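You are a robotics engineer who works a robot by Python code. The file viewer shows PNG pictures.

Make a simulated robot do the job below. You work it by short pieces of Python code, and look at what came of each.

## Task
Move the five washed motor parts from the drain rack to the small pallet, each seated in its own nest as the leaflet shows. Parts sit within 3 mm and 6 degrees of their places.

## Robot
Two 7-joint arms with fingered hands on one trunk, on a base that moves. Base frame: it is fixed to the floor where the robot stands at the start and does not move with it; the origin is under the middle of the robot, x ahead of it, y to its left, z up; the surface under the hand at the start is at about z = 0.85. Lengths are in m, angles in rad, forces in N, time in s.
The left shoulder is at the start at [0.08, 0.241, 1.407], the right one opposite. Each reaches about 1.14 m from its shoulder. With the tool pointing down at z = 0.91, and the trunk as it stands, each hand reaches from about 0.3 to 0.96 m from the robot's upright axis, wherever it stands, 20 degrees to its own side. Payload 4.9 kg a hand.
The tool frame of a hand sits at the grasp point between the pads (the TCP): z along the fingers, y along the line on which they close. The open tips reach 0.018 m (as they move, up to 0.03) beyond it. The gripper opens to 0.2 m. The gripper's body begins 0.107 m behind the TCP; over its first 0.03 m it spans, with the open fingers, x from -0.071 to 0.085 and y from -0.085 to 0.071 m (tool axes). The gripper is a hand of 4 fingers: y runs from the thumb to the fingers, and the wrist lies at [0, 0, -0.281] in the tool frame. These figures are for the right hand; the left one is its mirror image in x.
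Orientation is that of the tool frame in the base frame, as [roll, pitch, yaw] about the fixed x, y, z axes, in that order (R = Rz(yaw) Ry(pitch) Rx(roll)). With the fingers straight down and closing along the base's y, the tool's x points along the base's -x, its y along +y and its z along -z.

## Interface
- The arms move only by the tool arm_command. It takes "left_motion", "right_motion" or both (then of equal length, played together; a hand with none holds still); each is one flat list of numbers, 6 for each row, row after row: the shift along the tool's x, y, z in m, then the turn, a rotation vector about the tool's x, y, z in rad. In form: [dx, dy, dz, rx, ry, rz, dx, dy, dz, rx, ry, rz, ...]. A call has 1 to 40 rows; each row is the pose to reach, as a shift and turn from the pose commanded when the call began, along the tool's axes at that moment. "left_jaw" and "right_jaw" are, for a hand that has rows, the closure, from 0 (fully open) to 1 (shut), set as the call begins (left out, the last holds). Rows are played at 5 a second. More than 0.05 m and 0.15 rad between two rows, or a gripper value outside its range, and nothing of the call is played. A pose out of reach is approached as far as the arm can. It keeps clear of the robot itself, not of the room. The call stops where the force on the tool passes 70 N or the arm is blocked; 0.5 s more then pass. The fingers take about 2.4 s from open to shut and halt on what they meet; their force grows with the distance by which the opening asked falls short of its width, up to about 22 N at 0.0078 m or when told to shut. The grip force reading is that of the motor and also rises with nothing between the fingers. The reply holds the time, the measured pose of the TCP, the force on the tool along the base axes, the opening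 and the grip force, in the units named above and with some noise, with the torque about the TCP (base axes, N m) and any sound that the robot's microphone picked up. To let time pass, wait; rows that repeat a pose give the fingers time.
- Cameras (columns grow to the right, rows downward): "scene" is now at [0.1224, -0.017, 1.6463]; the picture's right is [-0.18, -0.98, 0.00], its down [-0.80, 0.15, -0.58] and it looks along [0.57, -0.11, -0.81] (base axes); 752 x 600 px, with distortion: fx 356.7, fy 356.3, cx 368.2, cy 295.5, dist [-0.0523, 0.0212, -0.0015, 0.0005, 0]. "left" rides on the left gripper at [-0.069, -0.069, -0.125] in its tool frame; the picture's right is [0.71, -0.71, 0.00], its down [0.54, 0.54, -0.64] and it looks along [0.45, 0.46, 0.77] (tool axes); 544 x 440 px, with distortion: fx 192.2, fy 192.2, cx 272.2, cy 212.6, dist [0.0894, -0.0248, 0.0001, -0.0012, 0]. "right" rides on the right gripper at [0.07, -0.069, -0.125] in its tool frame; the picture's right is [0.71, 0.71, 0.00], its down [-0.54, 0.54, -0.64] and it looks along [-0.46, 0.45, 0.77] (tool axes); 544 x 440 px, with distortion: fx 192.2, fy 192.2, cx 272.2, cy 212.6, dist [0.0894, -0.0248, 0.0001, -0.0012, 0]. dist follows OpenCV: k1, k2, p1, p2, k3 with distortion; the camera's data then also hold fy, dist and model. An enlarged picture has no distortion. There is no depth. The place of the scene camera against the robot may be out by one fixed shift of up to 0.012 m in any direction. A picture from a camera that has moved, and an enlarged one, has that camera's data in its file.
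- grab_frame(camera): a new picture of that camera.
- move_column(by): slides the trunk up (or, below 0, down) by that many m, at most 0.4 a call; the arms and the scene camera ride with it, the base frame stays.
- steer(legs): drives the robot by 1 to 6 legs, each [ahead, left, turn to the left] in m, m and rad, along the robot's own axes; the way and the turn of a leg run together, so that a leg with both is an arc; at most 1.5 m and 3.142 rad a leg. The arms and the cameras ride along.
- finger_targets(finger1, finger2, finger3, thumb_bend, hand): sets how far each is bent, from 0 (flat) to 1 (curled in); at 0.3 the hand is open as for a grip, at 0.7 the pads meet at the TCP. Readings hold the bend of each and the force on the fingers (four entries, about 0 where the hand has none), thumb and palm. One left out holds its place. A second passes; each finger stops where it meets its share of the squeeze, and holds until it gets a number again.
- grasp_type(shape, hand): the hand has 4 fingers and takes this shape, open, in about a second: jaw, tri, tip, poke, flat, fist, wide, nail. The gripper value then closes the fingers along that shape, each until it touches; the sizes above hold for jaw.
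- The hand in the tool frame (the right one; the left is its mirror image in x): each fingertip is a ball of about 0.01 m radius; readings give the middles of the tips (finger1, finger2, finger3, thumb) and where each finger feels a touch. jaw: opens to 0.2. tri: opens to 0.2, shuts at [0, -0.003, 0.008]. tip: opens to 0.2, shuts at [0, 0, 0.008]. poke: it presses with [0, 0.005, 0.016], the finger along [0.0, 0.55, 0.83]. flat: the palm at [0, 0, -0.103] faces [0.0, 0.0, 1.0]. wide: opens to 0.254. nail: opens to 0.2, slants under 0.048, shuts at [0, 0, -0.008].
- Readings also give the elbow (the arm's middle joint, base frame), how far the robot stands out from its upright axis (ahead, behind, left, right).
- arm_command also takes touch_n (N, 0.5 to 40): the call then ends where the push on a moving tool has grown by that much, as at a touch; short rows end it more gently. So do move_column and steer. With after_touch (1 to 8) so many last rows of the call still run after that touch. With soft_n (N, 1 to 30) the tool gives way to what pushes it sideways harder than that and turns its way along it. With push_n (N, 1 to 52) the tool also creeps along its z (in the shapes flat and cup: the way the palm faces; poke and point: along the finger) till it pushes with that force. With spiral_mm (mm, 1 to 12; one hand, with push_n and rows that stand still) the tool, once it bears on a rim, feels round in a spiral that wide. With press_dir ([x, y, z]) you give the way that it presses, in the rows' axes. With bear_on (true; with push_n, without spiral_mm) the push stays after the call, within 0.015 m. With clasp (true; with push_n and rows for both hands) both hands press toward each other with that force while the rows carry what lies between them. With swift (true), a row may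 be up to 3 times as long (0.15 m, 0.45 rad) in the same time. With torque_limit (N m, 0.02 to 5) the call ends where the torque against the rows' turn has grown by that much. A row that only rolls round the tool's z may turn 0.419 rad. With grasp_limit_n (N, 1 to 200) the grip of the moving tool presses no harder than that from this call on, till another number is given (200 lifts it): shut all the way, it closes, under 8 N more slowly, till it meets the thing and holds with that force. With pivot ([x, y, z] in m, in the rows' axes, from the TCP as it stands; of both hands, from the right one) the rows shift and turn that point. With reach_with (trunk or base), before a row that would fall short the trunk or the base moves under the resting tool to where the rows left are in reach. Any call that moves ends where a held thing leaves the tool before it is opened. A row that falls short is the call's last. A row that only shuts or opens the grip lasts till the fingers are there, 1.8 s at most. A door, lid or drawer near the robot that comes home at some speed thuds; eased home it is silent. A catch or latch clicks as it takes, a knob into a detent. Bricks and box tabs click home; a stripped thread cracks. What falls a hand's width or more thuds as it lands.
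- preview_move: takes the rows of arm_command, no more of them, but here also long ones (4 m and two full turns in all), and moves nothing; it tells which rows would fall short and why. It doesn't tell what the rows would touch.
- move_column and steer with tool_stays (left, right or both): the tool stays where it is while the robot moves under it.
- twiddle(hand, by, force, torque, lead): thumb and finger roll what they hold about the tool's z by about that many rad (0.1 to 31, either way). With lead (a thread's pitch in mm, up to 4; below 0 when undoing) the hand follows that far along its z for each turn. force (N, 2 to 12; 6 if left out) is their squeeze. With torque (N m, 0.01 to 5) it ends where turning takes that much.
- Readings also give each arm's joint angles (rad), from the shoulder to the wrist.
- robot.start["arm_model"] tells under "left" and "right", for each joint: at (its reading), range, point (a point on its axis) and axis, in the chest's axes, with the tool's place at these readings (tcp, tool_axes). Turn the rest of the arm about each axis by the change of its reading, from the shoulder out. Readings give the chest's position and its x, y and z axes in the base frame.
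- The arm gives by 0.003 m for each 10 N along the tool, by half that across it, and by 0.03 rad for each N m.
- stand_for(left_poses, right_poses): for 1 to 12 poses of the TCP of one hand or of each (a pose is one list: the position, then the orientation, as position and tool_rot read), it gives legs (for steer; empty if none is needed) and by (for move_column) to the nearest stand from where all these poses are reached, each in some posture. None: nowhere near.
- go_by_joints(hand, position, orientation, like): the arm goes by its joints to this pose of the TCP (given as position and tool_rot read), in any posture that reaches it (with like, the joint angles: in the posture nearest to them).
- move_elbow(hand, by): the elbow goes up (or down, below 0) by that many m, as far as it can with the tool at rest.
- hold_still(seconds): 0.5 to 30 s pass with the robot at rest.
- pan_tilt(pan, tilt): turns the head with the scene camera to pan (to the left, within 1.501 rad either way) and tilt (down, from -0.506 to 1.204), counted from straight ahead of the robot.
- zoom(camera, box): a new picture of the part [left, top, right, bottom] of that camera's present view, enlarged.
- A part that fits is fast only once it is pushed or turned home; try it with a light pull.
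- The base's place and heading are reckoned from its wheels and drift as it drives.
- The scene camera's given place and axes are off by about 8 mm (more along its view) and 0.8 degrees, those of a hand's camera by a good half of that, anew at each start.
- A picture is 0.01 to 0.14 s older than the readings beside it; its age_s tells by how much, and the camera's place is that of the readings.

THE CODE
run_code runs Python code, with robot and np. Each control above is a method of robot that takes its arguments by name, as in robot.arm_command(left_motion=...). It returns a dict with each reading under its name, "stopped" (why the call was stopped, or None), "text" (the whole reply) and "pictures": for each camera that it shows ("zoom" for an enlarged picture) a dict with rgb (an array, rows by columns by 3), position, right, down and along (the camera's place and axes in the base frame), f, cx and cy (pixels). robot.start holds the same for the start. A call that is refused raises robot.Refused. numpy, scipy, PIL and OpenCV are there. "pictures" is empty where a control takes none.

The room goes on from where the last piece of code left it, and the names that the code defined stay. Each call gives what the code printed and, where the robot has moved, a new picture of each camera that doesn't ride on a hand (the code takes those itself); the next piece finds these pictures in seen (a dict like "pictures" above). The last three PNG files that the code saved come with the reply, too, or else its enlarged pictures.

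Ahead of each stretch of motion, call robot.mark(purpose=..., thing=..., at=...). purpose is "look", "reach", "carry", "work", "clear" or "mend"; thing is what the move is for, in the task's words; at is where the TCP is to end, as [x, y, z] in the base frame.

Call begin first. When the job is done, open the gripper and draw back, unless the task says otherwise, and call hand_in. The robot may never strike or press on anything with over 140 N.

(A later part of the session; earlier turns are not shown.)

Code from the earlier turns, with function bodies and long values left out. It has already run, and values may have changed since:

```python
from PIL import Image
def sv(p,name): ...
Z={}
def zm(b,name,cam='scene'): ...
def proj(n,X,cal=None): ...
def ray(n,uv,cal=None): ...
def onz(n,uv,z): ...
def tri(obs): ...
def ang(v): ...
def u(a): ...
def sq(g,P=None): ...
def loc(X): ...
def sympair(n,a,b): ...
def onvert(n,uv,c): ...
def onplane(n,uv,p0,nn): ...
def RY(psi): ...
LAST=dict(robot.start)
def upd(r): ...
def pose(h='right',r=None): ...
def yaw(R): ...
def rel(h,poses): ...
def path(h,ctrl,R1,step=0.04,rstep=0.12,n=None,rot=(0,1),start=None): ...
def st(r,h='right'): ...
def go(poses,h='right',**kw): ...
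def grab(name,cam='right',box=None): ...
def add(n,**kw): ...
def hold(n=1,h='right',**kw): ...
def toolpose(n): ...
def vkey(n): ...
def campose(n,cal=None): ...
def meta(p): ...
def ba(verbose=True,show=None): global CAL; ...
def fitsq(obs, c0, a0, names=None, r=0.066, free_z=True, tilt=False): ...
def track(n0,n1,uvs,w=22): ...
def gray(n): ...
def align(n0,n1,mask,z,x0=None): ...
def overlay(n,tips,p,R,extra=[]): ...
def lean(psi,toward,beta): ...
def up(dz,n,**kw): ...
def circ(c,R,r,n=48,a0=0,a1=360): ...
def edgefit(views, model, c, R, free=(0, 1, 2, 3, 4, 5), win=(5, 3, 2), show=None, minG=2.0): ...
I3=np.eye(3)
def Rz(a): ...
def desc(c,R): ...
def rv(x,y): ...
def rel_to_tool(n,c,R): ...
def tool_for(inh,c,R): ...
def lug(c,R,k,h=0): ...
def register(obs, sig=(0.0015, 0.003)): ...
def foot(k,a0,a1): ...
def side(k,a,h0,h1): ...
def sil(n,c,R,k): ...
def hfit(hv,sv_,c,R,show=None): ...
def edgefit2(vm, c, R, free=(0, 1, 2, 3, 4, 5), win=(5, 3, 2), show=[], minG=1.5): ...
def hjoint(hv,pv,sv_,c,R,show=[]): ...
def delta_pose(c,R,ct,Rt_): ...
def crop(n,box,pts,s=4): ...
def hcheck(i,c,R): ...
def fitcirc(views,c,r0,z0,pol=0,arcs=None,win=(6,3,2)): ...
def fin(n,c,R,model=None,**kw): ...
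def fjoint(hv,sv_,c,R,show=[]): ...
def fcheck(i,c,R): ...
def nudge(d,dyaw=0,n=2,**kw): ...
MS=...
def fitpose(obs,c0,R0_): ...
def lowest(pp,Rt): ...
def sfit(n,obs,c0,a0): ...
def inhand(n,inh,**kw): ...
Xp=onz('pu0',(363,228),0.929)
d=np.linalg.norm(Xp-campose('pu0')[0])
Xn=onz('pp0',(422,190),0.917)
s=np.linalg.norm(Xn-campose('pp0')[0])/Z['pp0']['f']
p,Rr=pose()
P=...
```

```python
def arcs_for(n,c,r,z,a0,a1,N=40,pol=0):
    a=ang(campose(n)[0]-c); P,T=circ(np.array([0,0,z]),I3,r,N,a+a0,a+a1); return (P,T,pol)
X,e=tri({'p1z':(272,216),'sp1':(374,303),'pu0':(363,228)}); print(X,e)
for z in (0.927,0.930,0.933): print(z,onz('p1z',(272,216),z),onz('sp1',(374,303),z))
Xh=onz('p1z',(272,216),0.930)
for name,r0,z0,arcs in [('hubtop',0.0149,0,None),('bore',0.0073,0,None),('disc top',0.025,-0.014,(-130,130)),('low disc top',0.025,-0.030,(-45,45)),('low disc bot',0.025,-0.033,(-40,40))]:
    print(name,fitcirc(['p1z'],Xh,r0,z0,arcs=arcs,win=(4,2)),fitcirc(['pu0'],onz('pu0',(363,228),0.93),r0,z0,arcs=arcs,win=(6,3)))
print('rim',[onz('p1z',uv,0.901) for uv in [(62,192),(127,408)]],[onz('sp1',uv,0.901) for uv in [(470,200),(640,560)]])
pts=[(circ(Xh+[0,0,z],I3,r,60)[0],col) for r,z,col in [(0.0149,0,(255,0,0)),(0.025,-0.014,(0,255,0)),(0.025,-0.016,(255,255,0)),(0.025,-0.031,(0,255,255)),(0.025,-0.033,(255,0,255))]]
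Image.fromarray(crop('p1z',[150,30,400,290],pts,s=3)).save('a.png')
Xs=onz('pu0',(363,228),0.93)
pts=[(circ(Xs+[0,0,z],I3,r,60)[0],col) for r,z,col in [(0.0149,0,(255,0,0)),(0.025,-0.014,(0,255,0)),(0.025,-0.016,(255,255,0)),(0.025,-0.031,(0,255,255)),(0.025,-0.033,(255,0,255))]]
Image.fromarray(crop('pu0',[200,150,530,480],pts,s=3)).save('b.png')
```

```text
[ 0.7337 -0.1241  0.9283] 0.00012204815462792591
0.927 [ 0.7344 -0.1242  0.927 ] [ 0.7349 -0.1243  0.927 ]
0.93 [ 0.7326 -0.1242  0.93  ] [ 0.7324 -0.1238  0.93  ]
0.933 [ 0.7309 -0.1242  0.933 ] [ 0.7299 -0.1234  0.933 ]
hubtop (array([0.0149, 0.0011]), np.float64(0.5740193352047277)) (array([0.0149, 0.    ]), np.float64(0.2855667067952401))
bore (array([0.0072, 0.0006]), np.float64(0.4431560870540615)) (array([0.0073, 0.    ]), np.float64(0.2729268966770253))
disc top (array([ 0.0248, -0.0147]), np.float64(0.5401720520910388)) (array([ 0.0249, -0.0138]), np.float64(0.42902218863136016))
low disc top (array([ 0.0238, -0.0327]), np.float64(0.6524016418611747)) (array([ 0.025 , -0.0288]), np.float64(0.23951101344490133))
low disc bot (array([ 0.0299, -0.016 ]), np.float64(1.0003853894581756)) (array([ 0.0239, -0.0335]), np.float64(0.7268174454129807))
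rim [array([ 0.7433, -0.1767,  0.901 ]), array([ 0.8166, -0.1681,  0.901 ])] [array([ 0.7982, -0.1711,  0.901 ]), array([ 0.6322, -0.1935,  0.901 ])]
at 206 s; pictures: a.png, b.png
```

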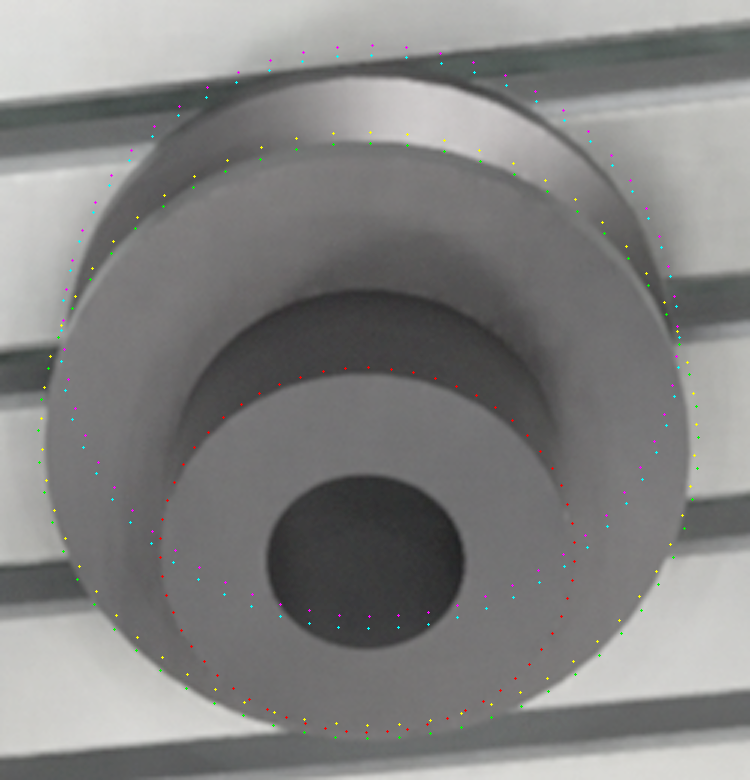

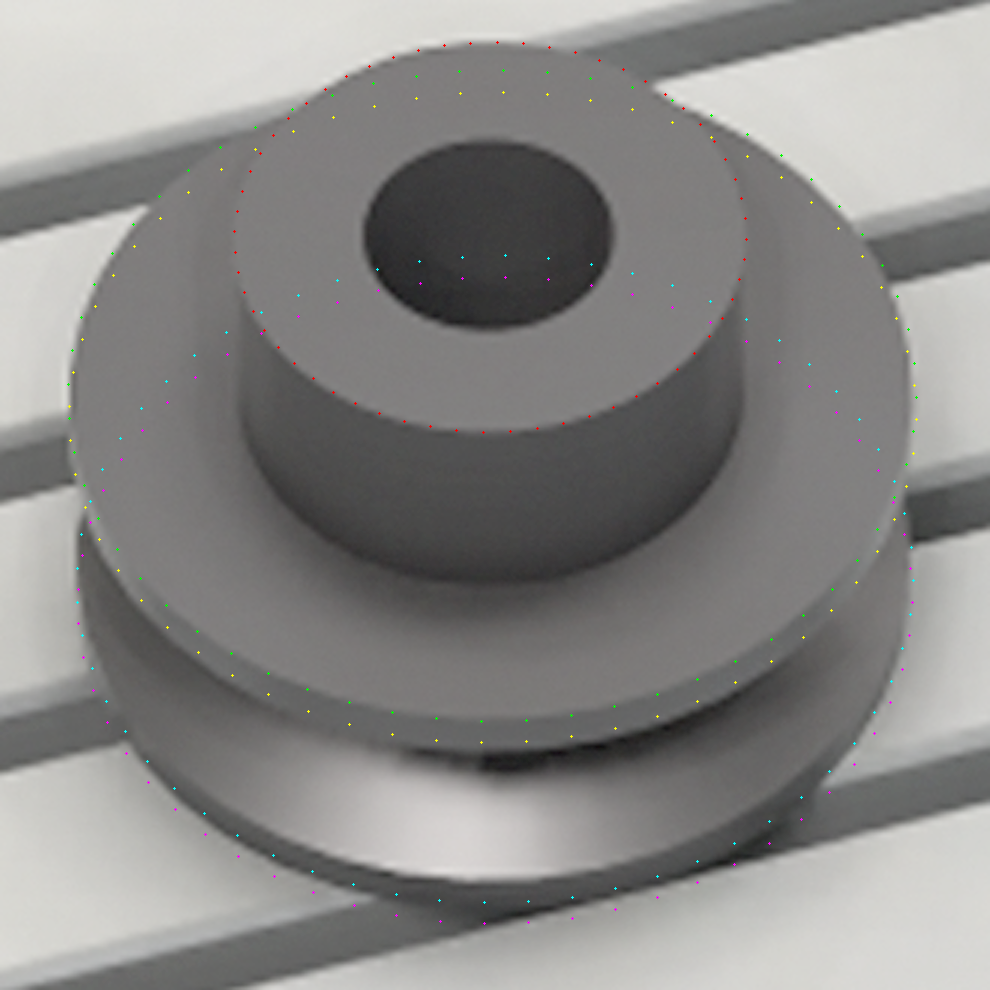

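```python
go(path('right',[[0.7337,-0.1241,0.945],[0.7337,-0.1241,0.9125]],RY(-45),step=0.016),right_jaw=0.645)
r=grab('p2z','right',[210,160,330,280])
MP=lambda n,c:[ (*circ(np.zeros(3),I3,0.0073,30),0), (*circ(np.zeros(3),I3,0.0149,40),0), arcs_for(n,c,0.0249,-0.014,-120,120,50)]
cP,RP=edgefit2({'p2z':(MP('p2z',X),1)},X,I3,free=(0,1,2),win=(14,8,4,2),show=['p2z']); print(rel_to_tool('p2z',cP,RP)[0])
print(LAST['right_fingertips'],LAST['right_touch'])
```

```text
t=207.1 stop=None p=[ 0.7338 -0.1257  0.9099] yaw=-45.24 tilt=0.15 F=[0.2, 0.3, -0.1] M=[-0.01, -0.01, -0.03] w=0.0693 grip=0.1 ff=[0.1, 0.1, 0.0, 0.0, 0.1, 0.0]
c=[ 0.7343 -0.1246  0.9279] a=0.00 tilt=[0. 0.] [('p2z', 108, 0.22)]
[ 0.0006 -0.0001 -0.0165]
[[0.0442, -0.0001, 0.0073], [0.0, 0.0459, 0.0071], [-0.0457, 0.0001, 0.0075], [0.0, -0.0455, 0.008]] [[0.0548, 0.0, 0.0085], [0.0, 0.0543, 0.0081], [-0.0552, -0.0005, 0.0083], [-0.0003, -0.0551, 0.008]]
at 207 s; pictures: scene, p2z.png, fit_p2z.png
```

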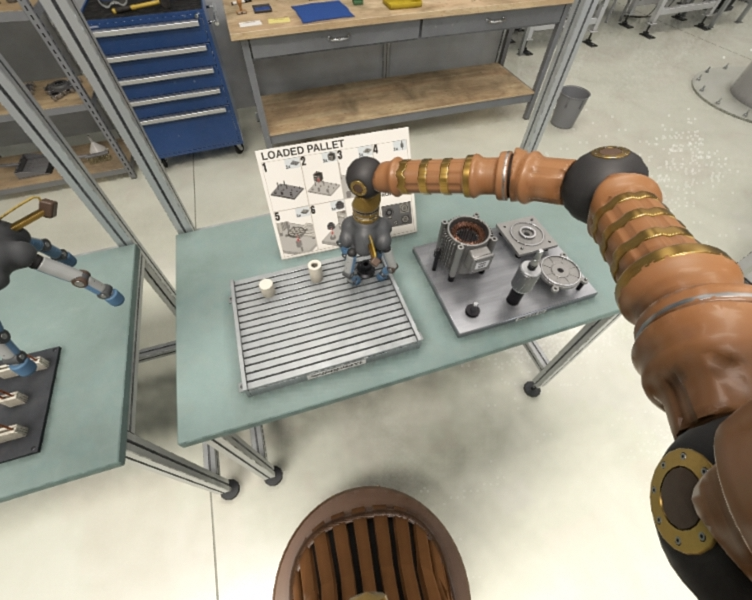

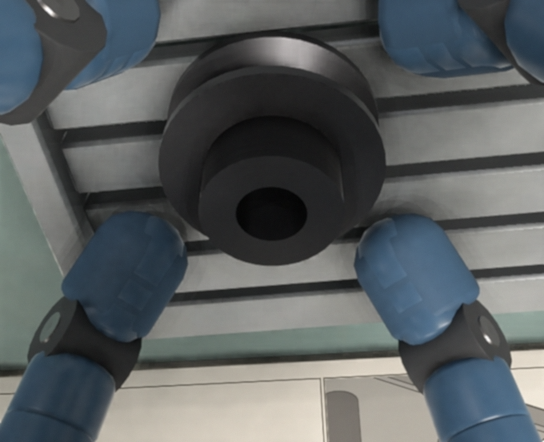

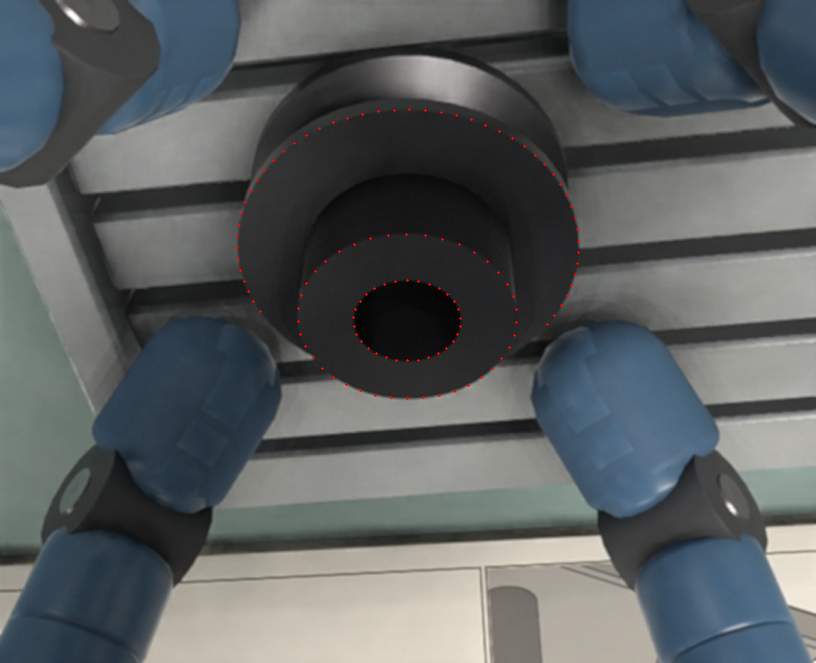

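```python
hold(1,right_jaw=1,grasp_limit_n=12)
print(LAST['right_fingertips'],LAST['right_touch'])
r=grab('p3z','right',[210,160,330,280])
cP,RP=edgefit2({'p3z':(MP('p3z',cP),1)},cP,I3,win=(14,8,4,2),show=['p3z']); inhP=rel_to_tool('p3z',cP,RP); print(inhP[0],np.degrees(inhP[1][:2,2]))
```

```text
t=208.7 stop=None p=[ 0.7346 -0.1243  0.9096] yaw=-45.24 tilt=0.11 F=[-0.2, 0.3, 0.1] M=[0.01, -0.01, -0.02] w=0.043 grip=11.8 ff=[10.5, 10.1, 11.3, 0.1, 9.4, 0.0]
[[0.031, 0.0003, 0.008], [0.0, 0.0318, 0.0076], [-0.0311, -0.0001, 0.0076], [0.0, -0.0309, 0.0077]] [[0.0242, -0.0009, 0.0079], [0.0003, 0.0254, 0.0088], [-0.0237, 0.0001, 0.0085], [-0.0002, -0.0229, 0.008]]
c=[ 0.7323 -0.1246  0.9289] a=-1.55 tilt=[ 0.0197 -0.2613] [('p3z', 103, 0.16)]
[ 0.001  -0.0001 -0.0173] [ 0.182  -0.1639]
at 209 s; pictures: scene, p3z.png, fit_p3z.png
```

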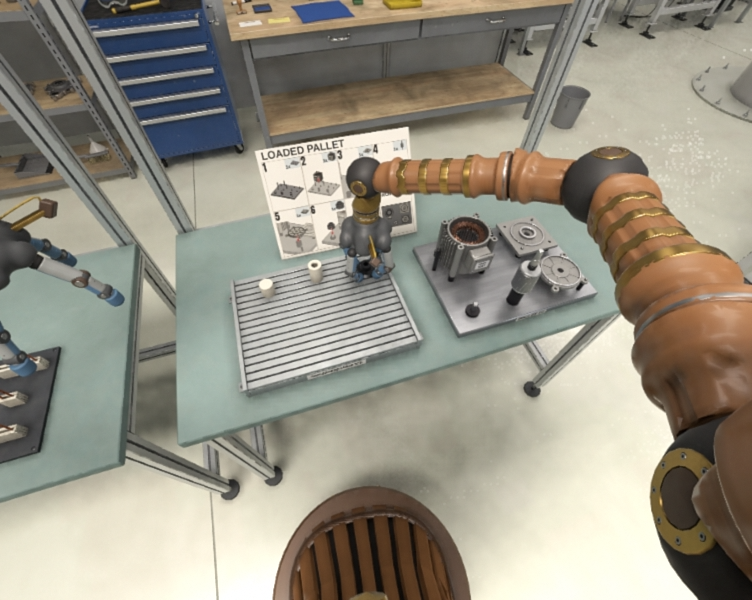

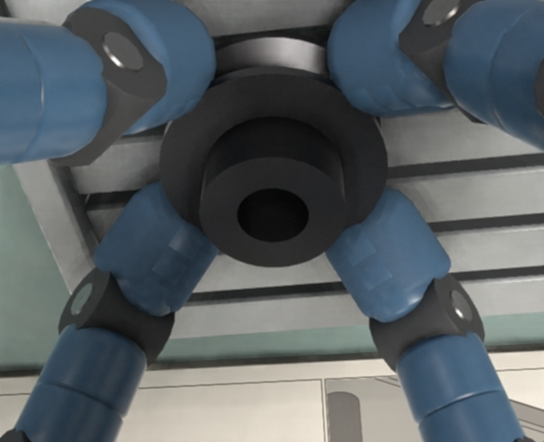

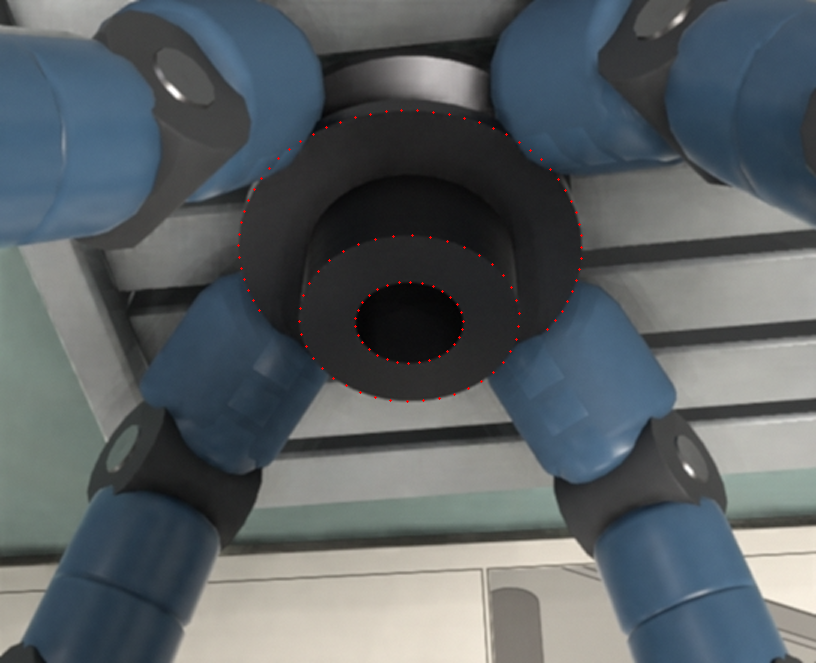

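```python
robot.mark(purpose='carry',thing='pulley',at=[0.5655,-0.3695,0.904])
p,Rr=pose()
P=path('right',[[p[0],p[1],1.0],[0.59,-0.20,1.015],[0.5625,-0.32,1.01],[0.5655,-0.3695,0.995]],RY(-55),step=0.04,rot=(0.15,0.9))
print([np.round(q,3).tolist() for q,_ in P])
go(P)
r=grab('p4','right'); r=grab('p4z','right',[210,160,330,280]); r=grab('p4p','right',[232,105,312,185]); 
r=grab('sp4','scene',[425,255,521,331])
```

```text
[[0.734, -0.124, 0.919], [0.732, -0.125, 0.939], [0.723, -0.131, 0.969], [0.699, -0.143, 0.996], [0.667, -0.16, 1.007], [0.634, -0.179, 1.01], [0.606, -0.204, 1.012], [0.585, -0.236, 1.013], [0.574, -0.272, 1.012], [0.568, -0.309, 1.008], [0.565, -0.341, 1.002], [0.565, -0.361, 0.997], [0.566, -0.37, 0.995]]
t=212.3 stop=None p=[ 0.5638 -0.3696  0.9964] yaw=-54.87 tilt=0.35 F=[-0.1, -0.3, -3.2] M=[0.0, 0.0, 0.0] w=0.0432 grip=11.7 ff=[11.0, 10.6, 11.9, 0.0, 9.3, 0.0]
at 212 s; pictures: scene, p4z.png, p4p.png, sp4.png
```

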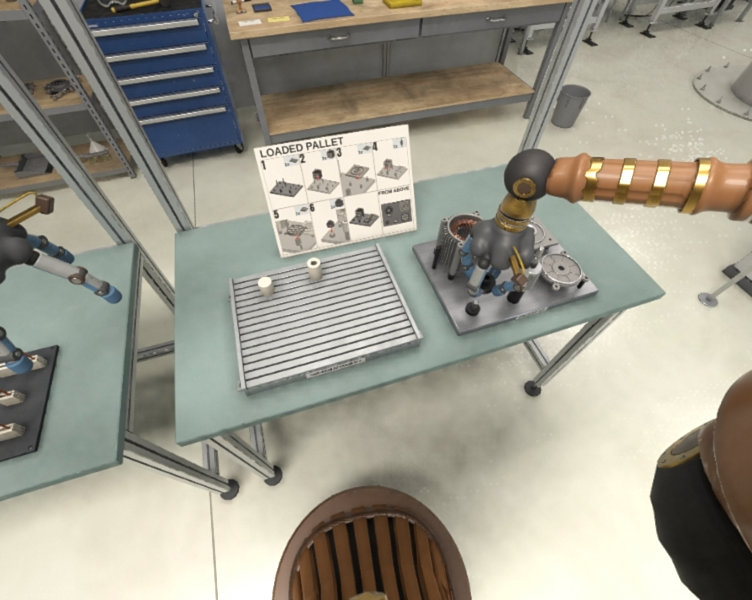

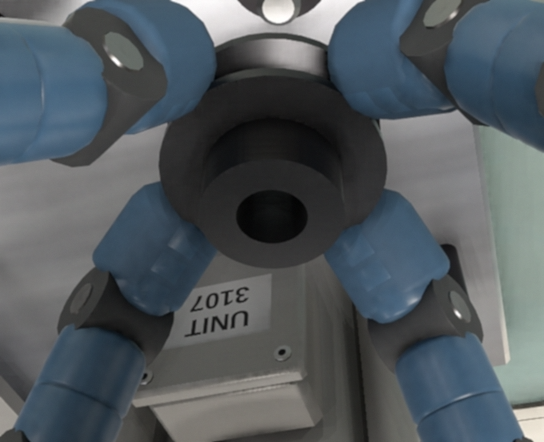

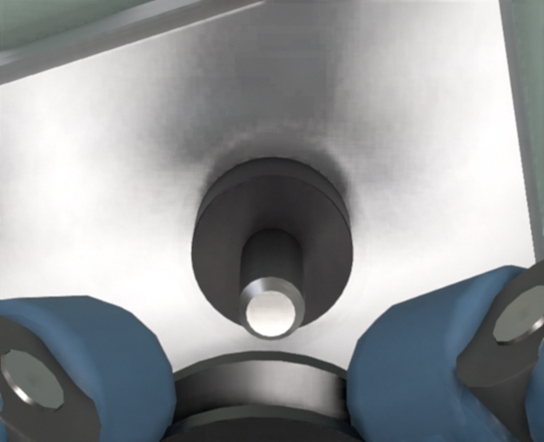

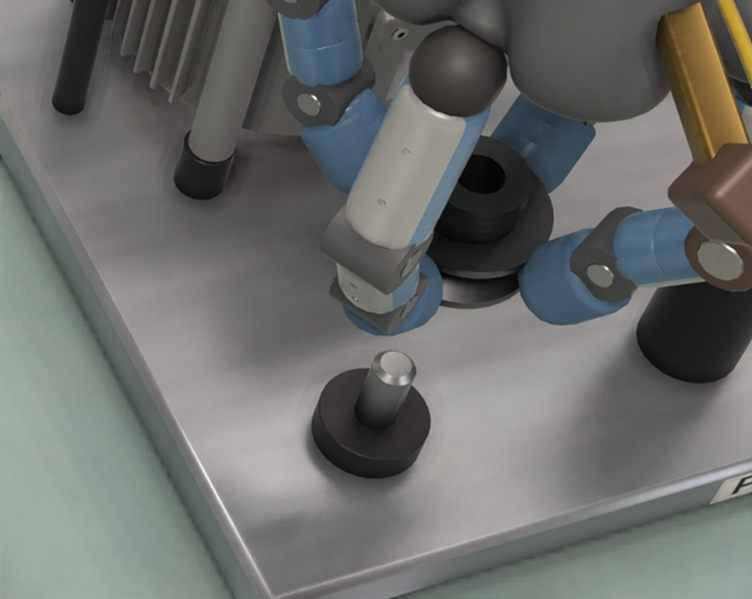

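```python
def pin_hand(n,inh,show=False):
    p_,Rt=toolpose(n); c=p_+Rt@inh[0]
    c,R=edgefit2({n:(MP(n,c),1)},c,I3,win=(10,6,3,2),show=[n] if show else []); return c,R
cP,RP=pin_hand('p4z',inhP,True); inhP=rel_to_tool('p4z',cP,RP); print(inhP[0],np.degrees(inhP[1][:2,2]))
print('bottom',cP+RP@[0,0,-0.032])
print(onz('p4p',(271,314),0.917),onz('sp4',(395,364),0.917),tri({'p4p':(271,314),'sp4':(395,364)}))
def MPin(n,c): return [(*circ(np.zeros(3),I3,0.0049,24),0),(*circ(np.array([0,0,-0.002]),I3,0.0069,30),0),arcs_for(n,c,0.018,-0.028,-130,130,50),arcs_for(n,c,0.018,-0.040,-60,60,30)]
c0=onz('p4p',(271,314),0.917)
cN,_=edgefit2({'p4p':(MPin('p4p',c0),1)},c0,I3,free=(0,1,2),win=(6,3,2),show=['p4p'])
c1=onz('sp4',(395,364),0.917)
cN2,_=edgefit2({'sp4':(MPin('sp4',c1),1)},c1,I3,free=(0,1),win=(4,2))
cP2,_=edgefit2({'sp4':([(*circ(np.zeros(3),I3,0.0073,20,200,400),0),(*circ(np.zeros(3),I3,0.0149,40,170,380),0),(*circ(np.array([0,0,-0.014]),I3,0.0249,40,130,290),0)],1)},cP,I3,free=(0,1),win=(8,4,2),show=['sp4'])
```

```text
c=[ 0.5645 -0.3693  1.0149] a=7.17 tilt=[-0.0113 -0.1034] [('p4z', 100, 0.23)]
[ 0.0007 -0.     -0.0174] [-0.2205 -0.1201]
bottom [ 0.5645 -0.3693  0.9829]
[ 0.5656 -0.3689  0.917 ] [ 0.5655 -0.3695  0.917 ] (array([ 0.5648, -0.3688,  0.9184]), np.float64(0.00014806898745861282))
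c=[ 0.5655 -0.369   0.9168] a=0.00 tilt=[0. 0.] [('p4p', 130, 0.28)]
c=[ 0.5656 -0.3697  0.917 ] a=0.00 tilt=[0. 0.] [('sp4', 127, 0.48)]
c=[ 0.5648 -0.3695  1.0149] a=0.00 tilt=[0. 0.] [('sp4', 73, 0.16)]
at 212 s; pictures: fit_p4z.png, fit_p4p.png, fit_sp4.png
```

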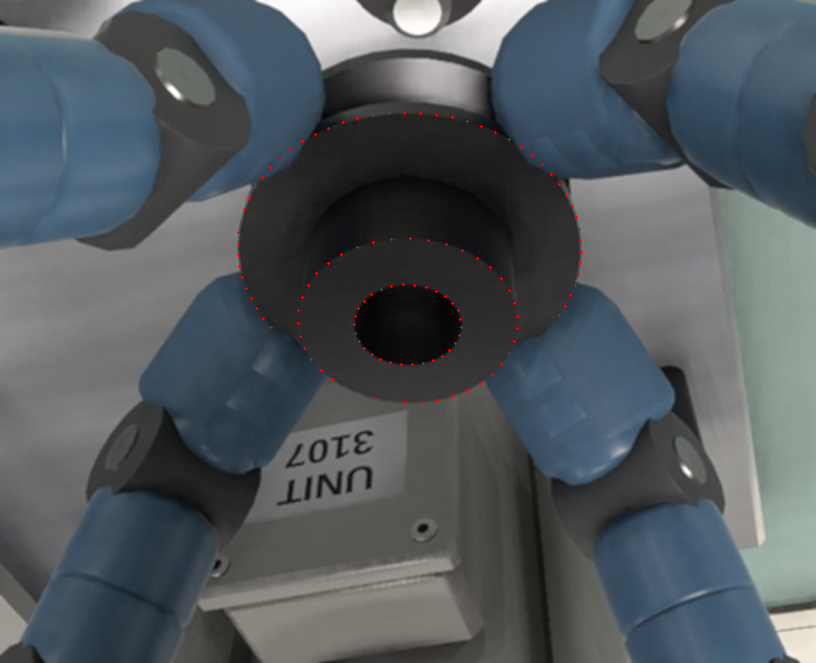

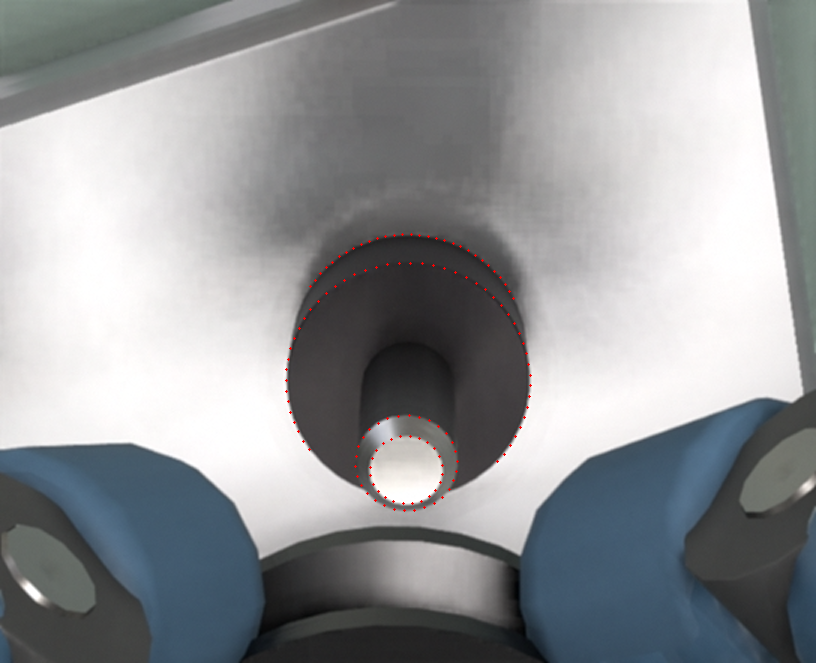

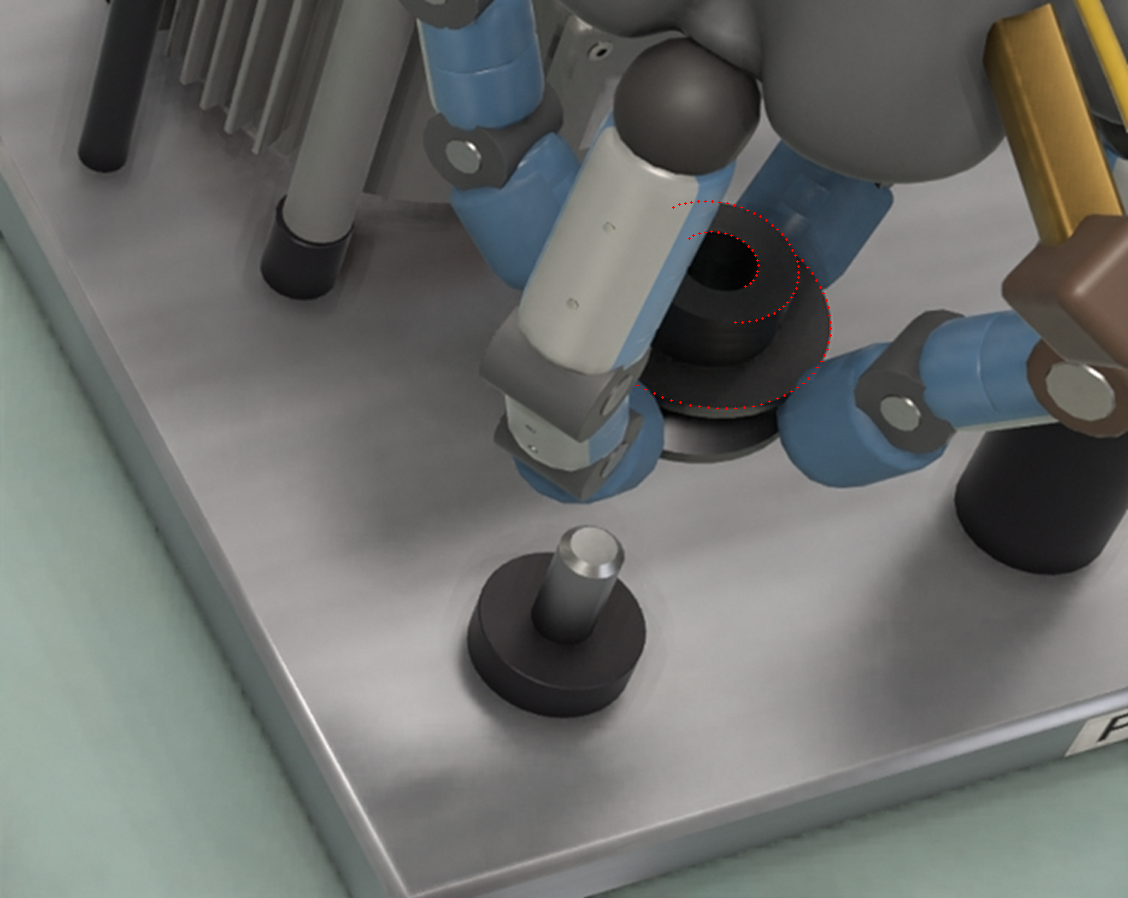

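```python
p,Rr=pose()
go(path('right',[p+[0.0009,0.0,-0.060]],Rr,step=0.016))
r=grab('p5z','right',[205,130,335,260]); r=grab('sp5','scene',[425,255,521,331])
cP,RP=pin_hand('p5z',inhP); print('bottom',cP+RP@[0,0,-0.032])
cN,_=edgefit2({'p5z':([arcs_for('p5z',cN,0.018,-0.028,-65,65,40),arcs_for('p5z',cN,0.018,-0.040,-60,60,30)],1)},cN,I3,free=(0,1),win=(6,3,2),show=['p5z'])
cP2,_=edgefit2({'sp5':([(*circ(np.zeros(3),I3,0.0073,20,200,400),0),(*circ(np.zeros(3),I3,0.0149,40,170,380),0),(*circ(np.array([0,0,-0.014]),I3,0.0249,40,130,290),0)],1)},cP,I3,free=(0,1),win=(8,4,2),show=['sp5'])
cN2,_=edgefit2({'sp5':([arcs_for('sp5',cN2,0.018,-0.028,-60,90,40),arcs_for('sp5',cN2,0.018,-0.040,-60,80,30)],1)},cN2,I3,free=(0,1),win=(6,3,2))
```

```text
t=213.7 stop=None p=[ 0.5674 -0.3694  0.9373] yaw=-54.87 tilt=0.35 F=[-0.4, 0.2, -2.5] M=[0.0, -0.02, 0.0] w=0.0432 grip=12.3 ff=[11.1, 10.7, 11.2, 0.0, 9.1, 0.0]
c=[ 0.5672 -0.3694  0.9564] a=-7.79 tilt=[-0.063  -0.1998] [('p5z', 108, 0.2)]
bottom [ 0.5673 -0.3695  0.9244]
c=[ 0.5668 -0.3685  0.9168] a=0.00 tilt=[0. 0.] [('p5z', 66, 0.29)]
c=[ 0.5663 -0.3696  0.9564] a=0.00 tilt=[0. 0.] [('sp5', 79, 0.22)]
c=[ 0.5659 -0.37    0.917 ] a=0.00 tilt=[0. 0.] [('sp5', 61, 0.26)]
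at 214 s; pictures: scene, sp5.png, fit_p5z.png, fit_sp5.png
```

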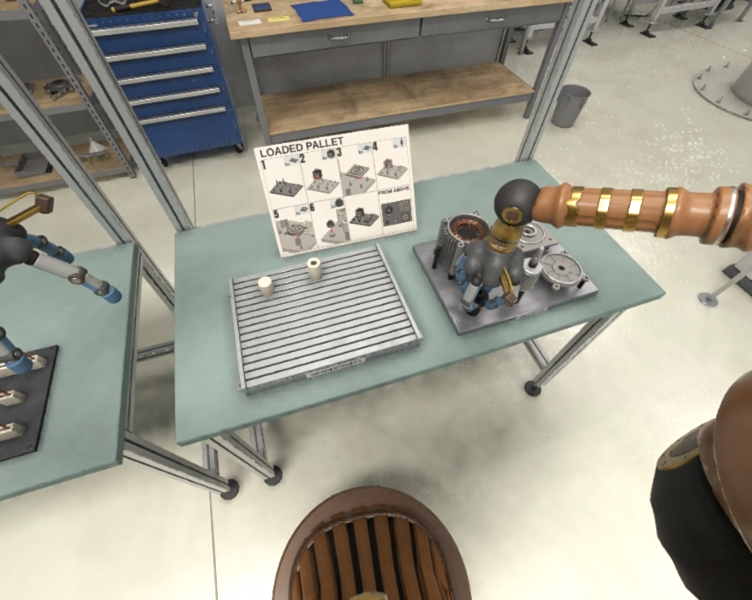

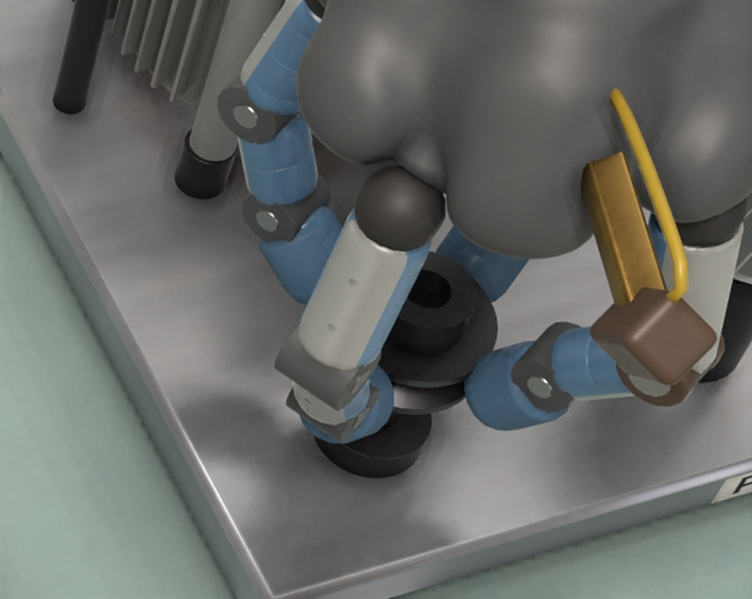

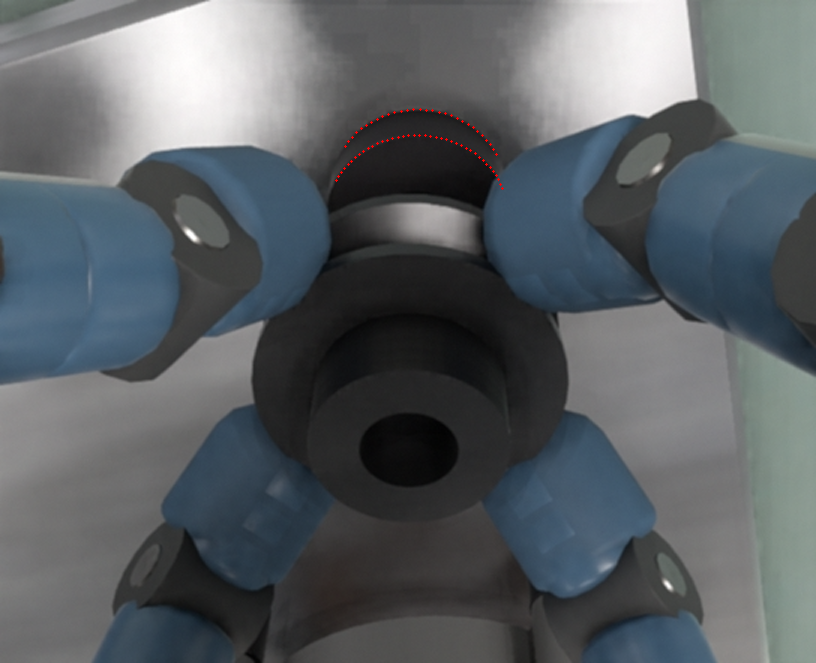

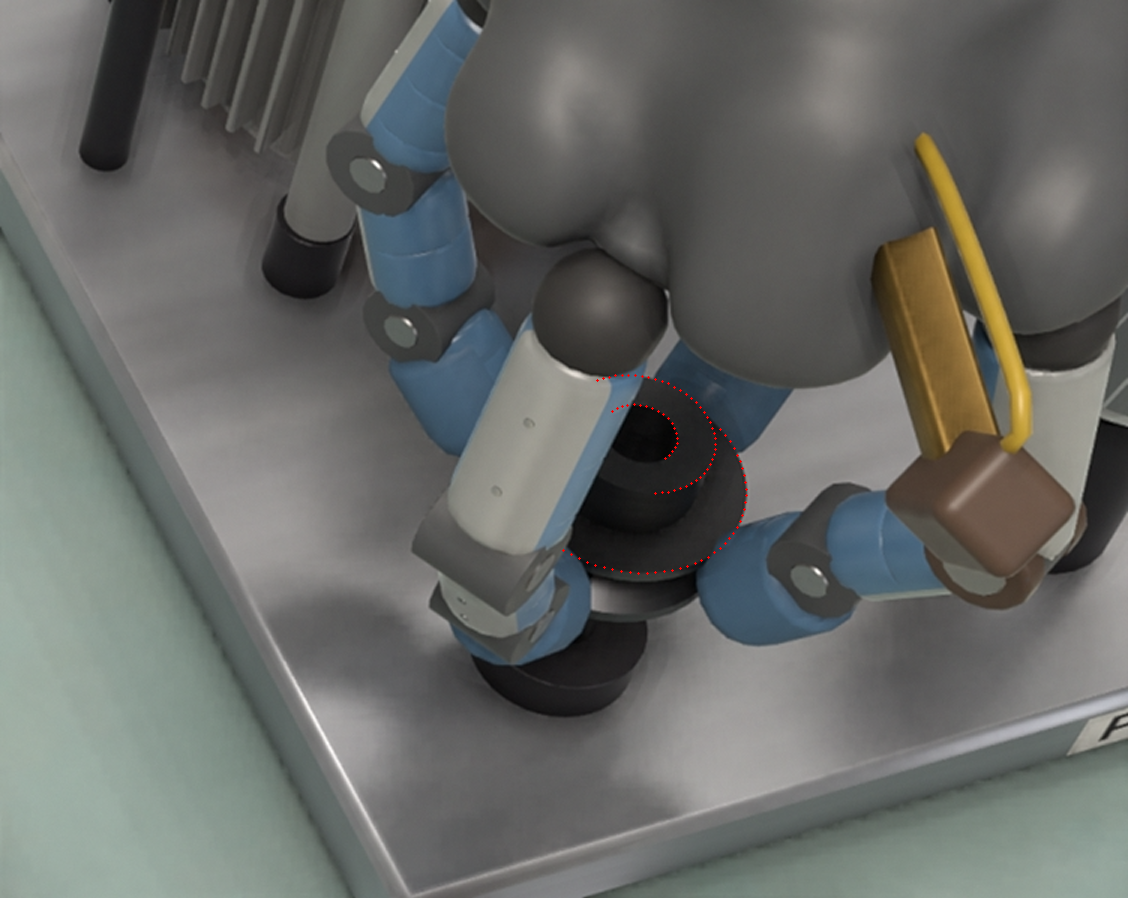

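```python
p,Rr=pose()
go(path('right',[p+[-0.0005,0.0003,-0.012],p+[-0.0005,0.0003,-0.041]],Rr,n=9),touch_n=8)
r=grab('p6z','right',[205,130,335,260]); r=grab('sp6','scene',[425,255,521,331])
cP,RP=pin_hand('p6z',inhP); print('bottom',cP+RP@[0,0,-0.032],rel_to_tool('p6z',cP,RP)[0])
```

```text
t=216.1 stop=stopped in row 8 (right hand): the force on the tool changed by as much as was asked; the commanded pose now lies on the row's line, as far along as the tool got p=[ 0.5658 -0.369   0.9038] yaw=-54.87 tilt=0.35 F=[-1.9, 0.2, -1.6] M=[-0.01, 0.03, 0.03] w=0.0433 grip=11.9 ff=[11.4, 11.3, 12.2, 0.0, 10.5, 0.0]
c=[ 0.5657 -0.3687  0.9218] a=-6.98 tilt=[-0.0739 -0.5397] [('p6z', 98, 0.16)]
bottom [ 0.566  -0.3688  0.8899] [ 0.0008 -0.0002 -0.0174]
at 216 s; pictures: scene, p6z.png, sp6.png
```

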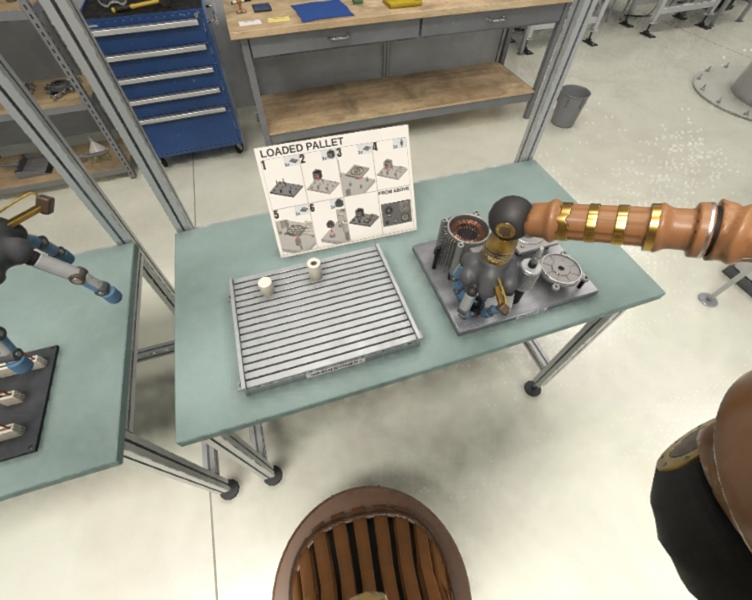

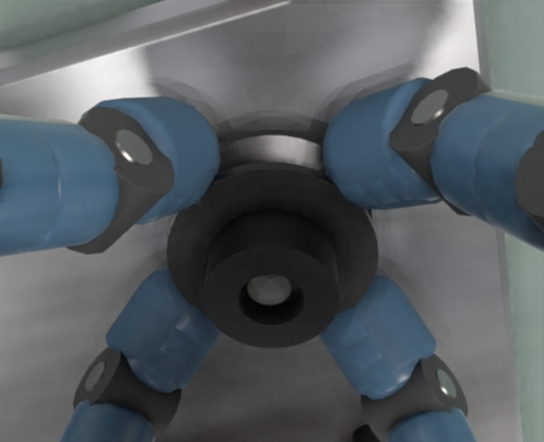

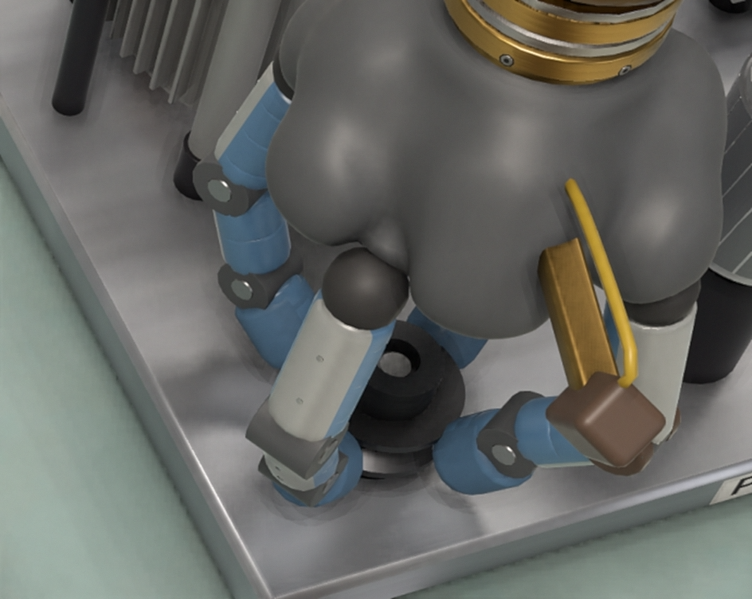

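```python
robot.mark(purpose='clear',thing='pulley',at=[0.40,-0.36,1.12])
hold(1,right_jaw=0.68,grasp_limit_n=200)
p,Rr=pose()
go(path('right',[p+[0,0,0.09],p+[-0.035,0.012,0.15]],Rr,step=0.035))
r=grab('p7z','right',[215,60,355,200])
go(path('right',[[0.48,-0.345,1.11],[0.40,-0.36,1.12]],Rr,step=0.03),right_jaw=0.0)
r=grab('p8','right'); r=grab('sp8','scene',[405,190,610,345])
```

```text
t=217.3 stop=None p=[ 0.5665 -0.3693  0.9027] yaw=-54.87 tilt=0.35 F=[0.1, 0.5, 0.3] M=[-0.04, -0.01, -0.01] w=0.0635 grip=0.0 ff=[0.0, 0.1, 0.0, 0.0, 0.0, 0.0]
t=219.0 stop=None p=[ 0.5314 -0.3581  1.0539] yaw=-54.81 tilt=0.35 F=[-0.3, 0.0, 0.2] M=[0.0, -0.02, -0.03] w=0.0635 grip=0.1 ff=[0.0, 0.1, 0.0, 0.0, 0.1, 0.0]
t=220.8 stop=None p=[ 0.4    -0.3574  1.1195] yaw=-54.75 tilt=0.35 F=[0.4, -0.8, 0.6] M=[0.02, 0.01, 0.02] w=0.1999 grip=0.0 ff=[0.1, 0.1, 0.0, 0.1, 0.0, 0.1]
at 221 s; pictures: scene, p7z.png, p8.png, sp8.png
```

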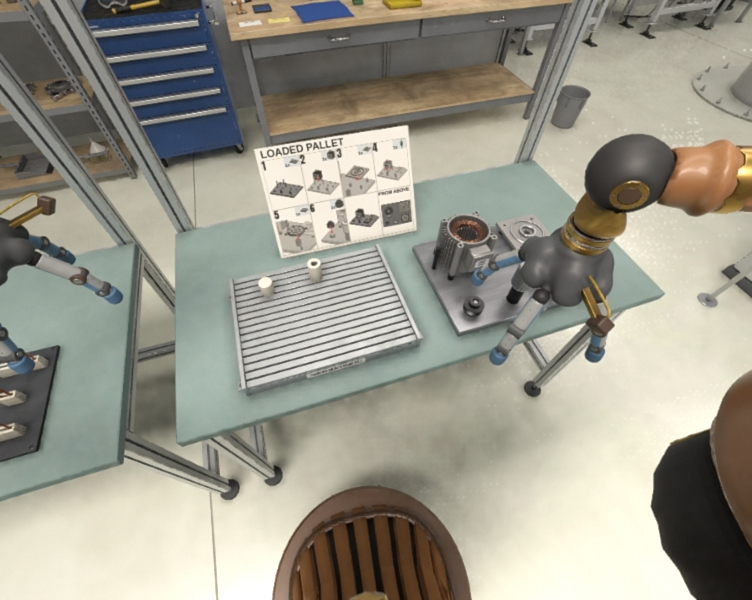

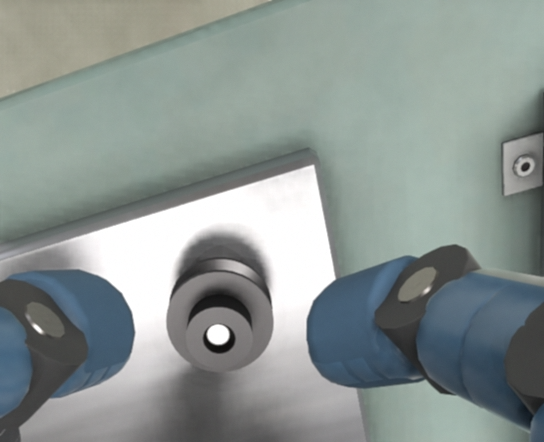

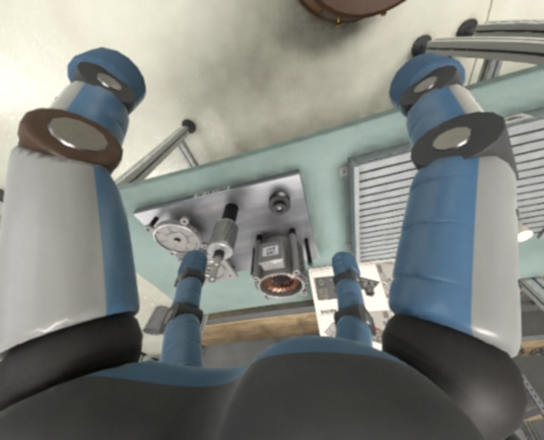

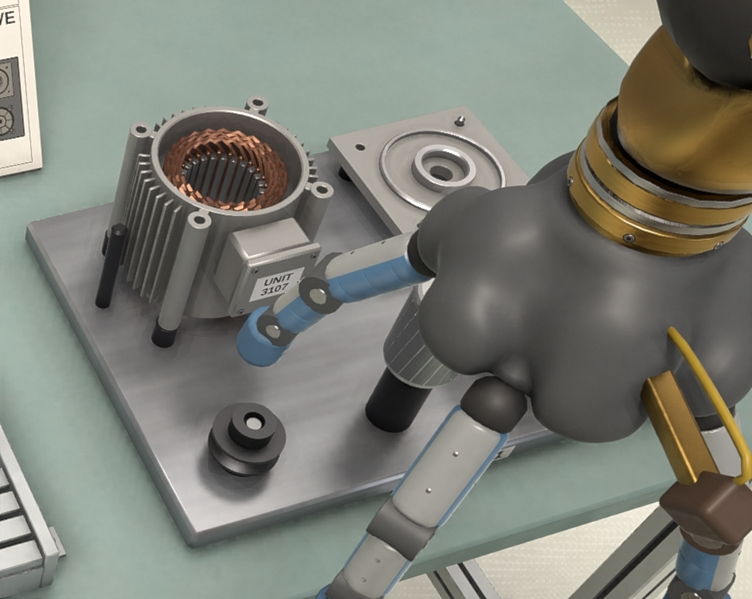

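```python
r=grab('fin1','right',[125,160,325,320]); r=grab('fin2','scene',[448,288,496,326]); r=grab('fin3','scene',[340,190,420,250])
c=np.array([0.5655,-0.3695,0.921])
cP,RP=edgefit2({'p7z':(MP('p7z',c),1),'fin2':(MP('fin2',c),1)},c,I3,win=(8,4,2))
cA,RA=edgefit2({'fin1':(MS,1)},np.array([0.6203,-0.6287,0.9196]),Rz(-38.1),free=(0,1,5),win=(5,3,2))
```

```text
c=[ 0.5638 -0.3677  0.9241] a=2.15 tilt=[ 0.0312 -0.1293] [('p7z', 96, 0.97), ('fin2', 114, 0.2)]
c=[ 0.6192 -0.6299  0.9196] a=-38.32 tilt=[0. 0.] [('fin1', 202, 0.27)]
at 221 s; pictures: fin1.png, fin2.png, fin3.png
```

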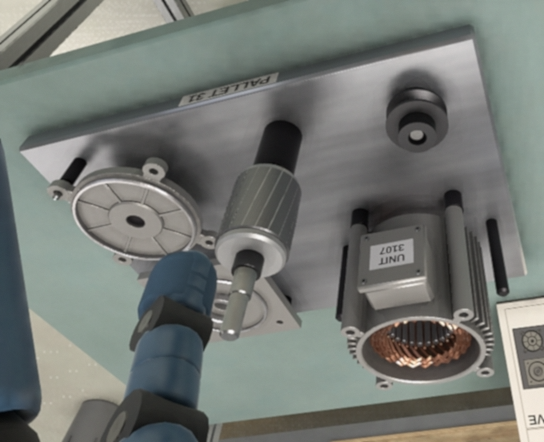

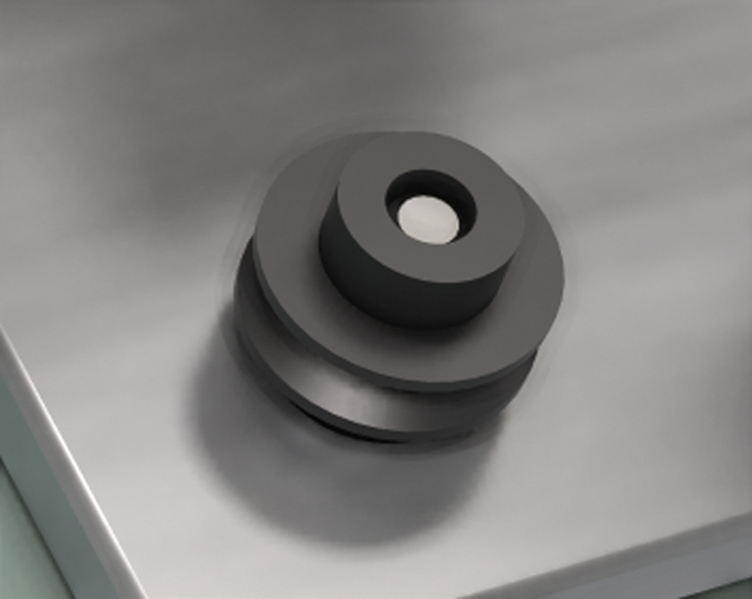

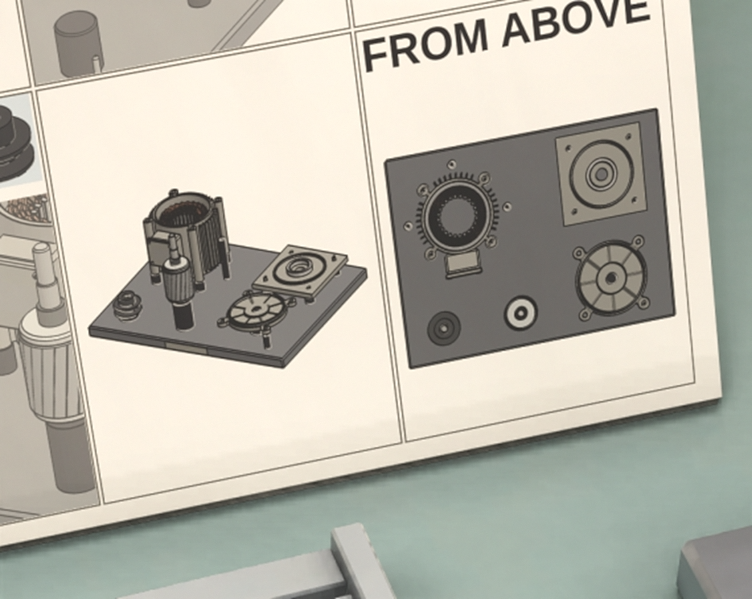

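Request:
hand_in()

```text
Handed in.
```

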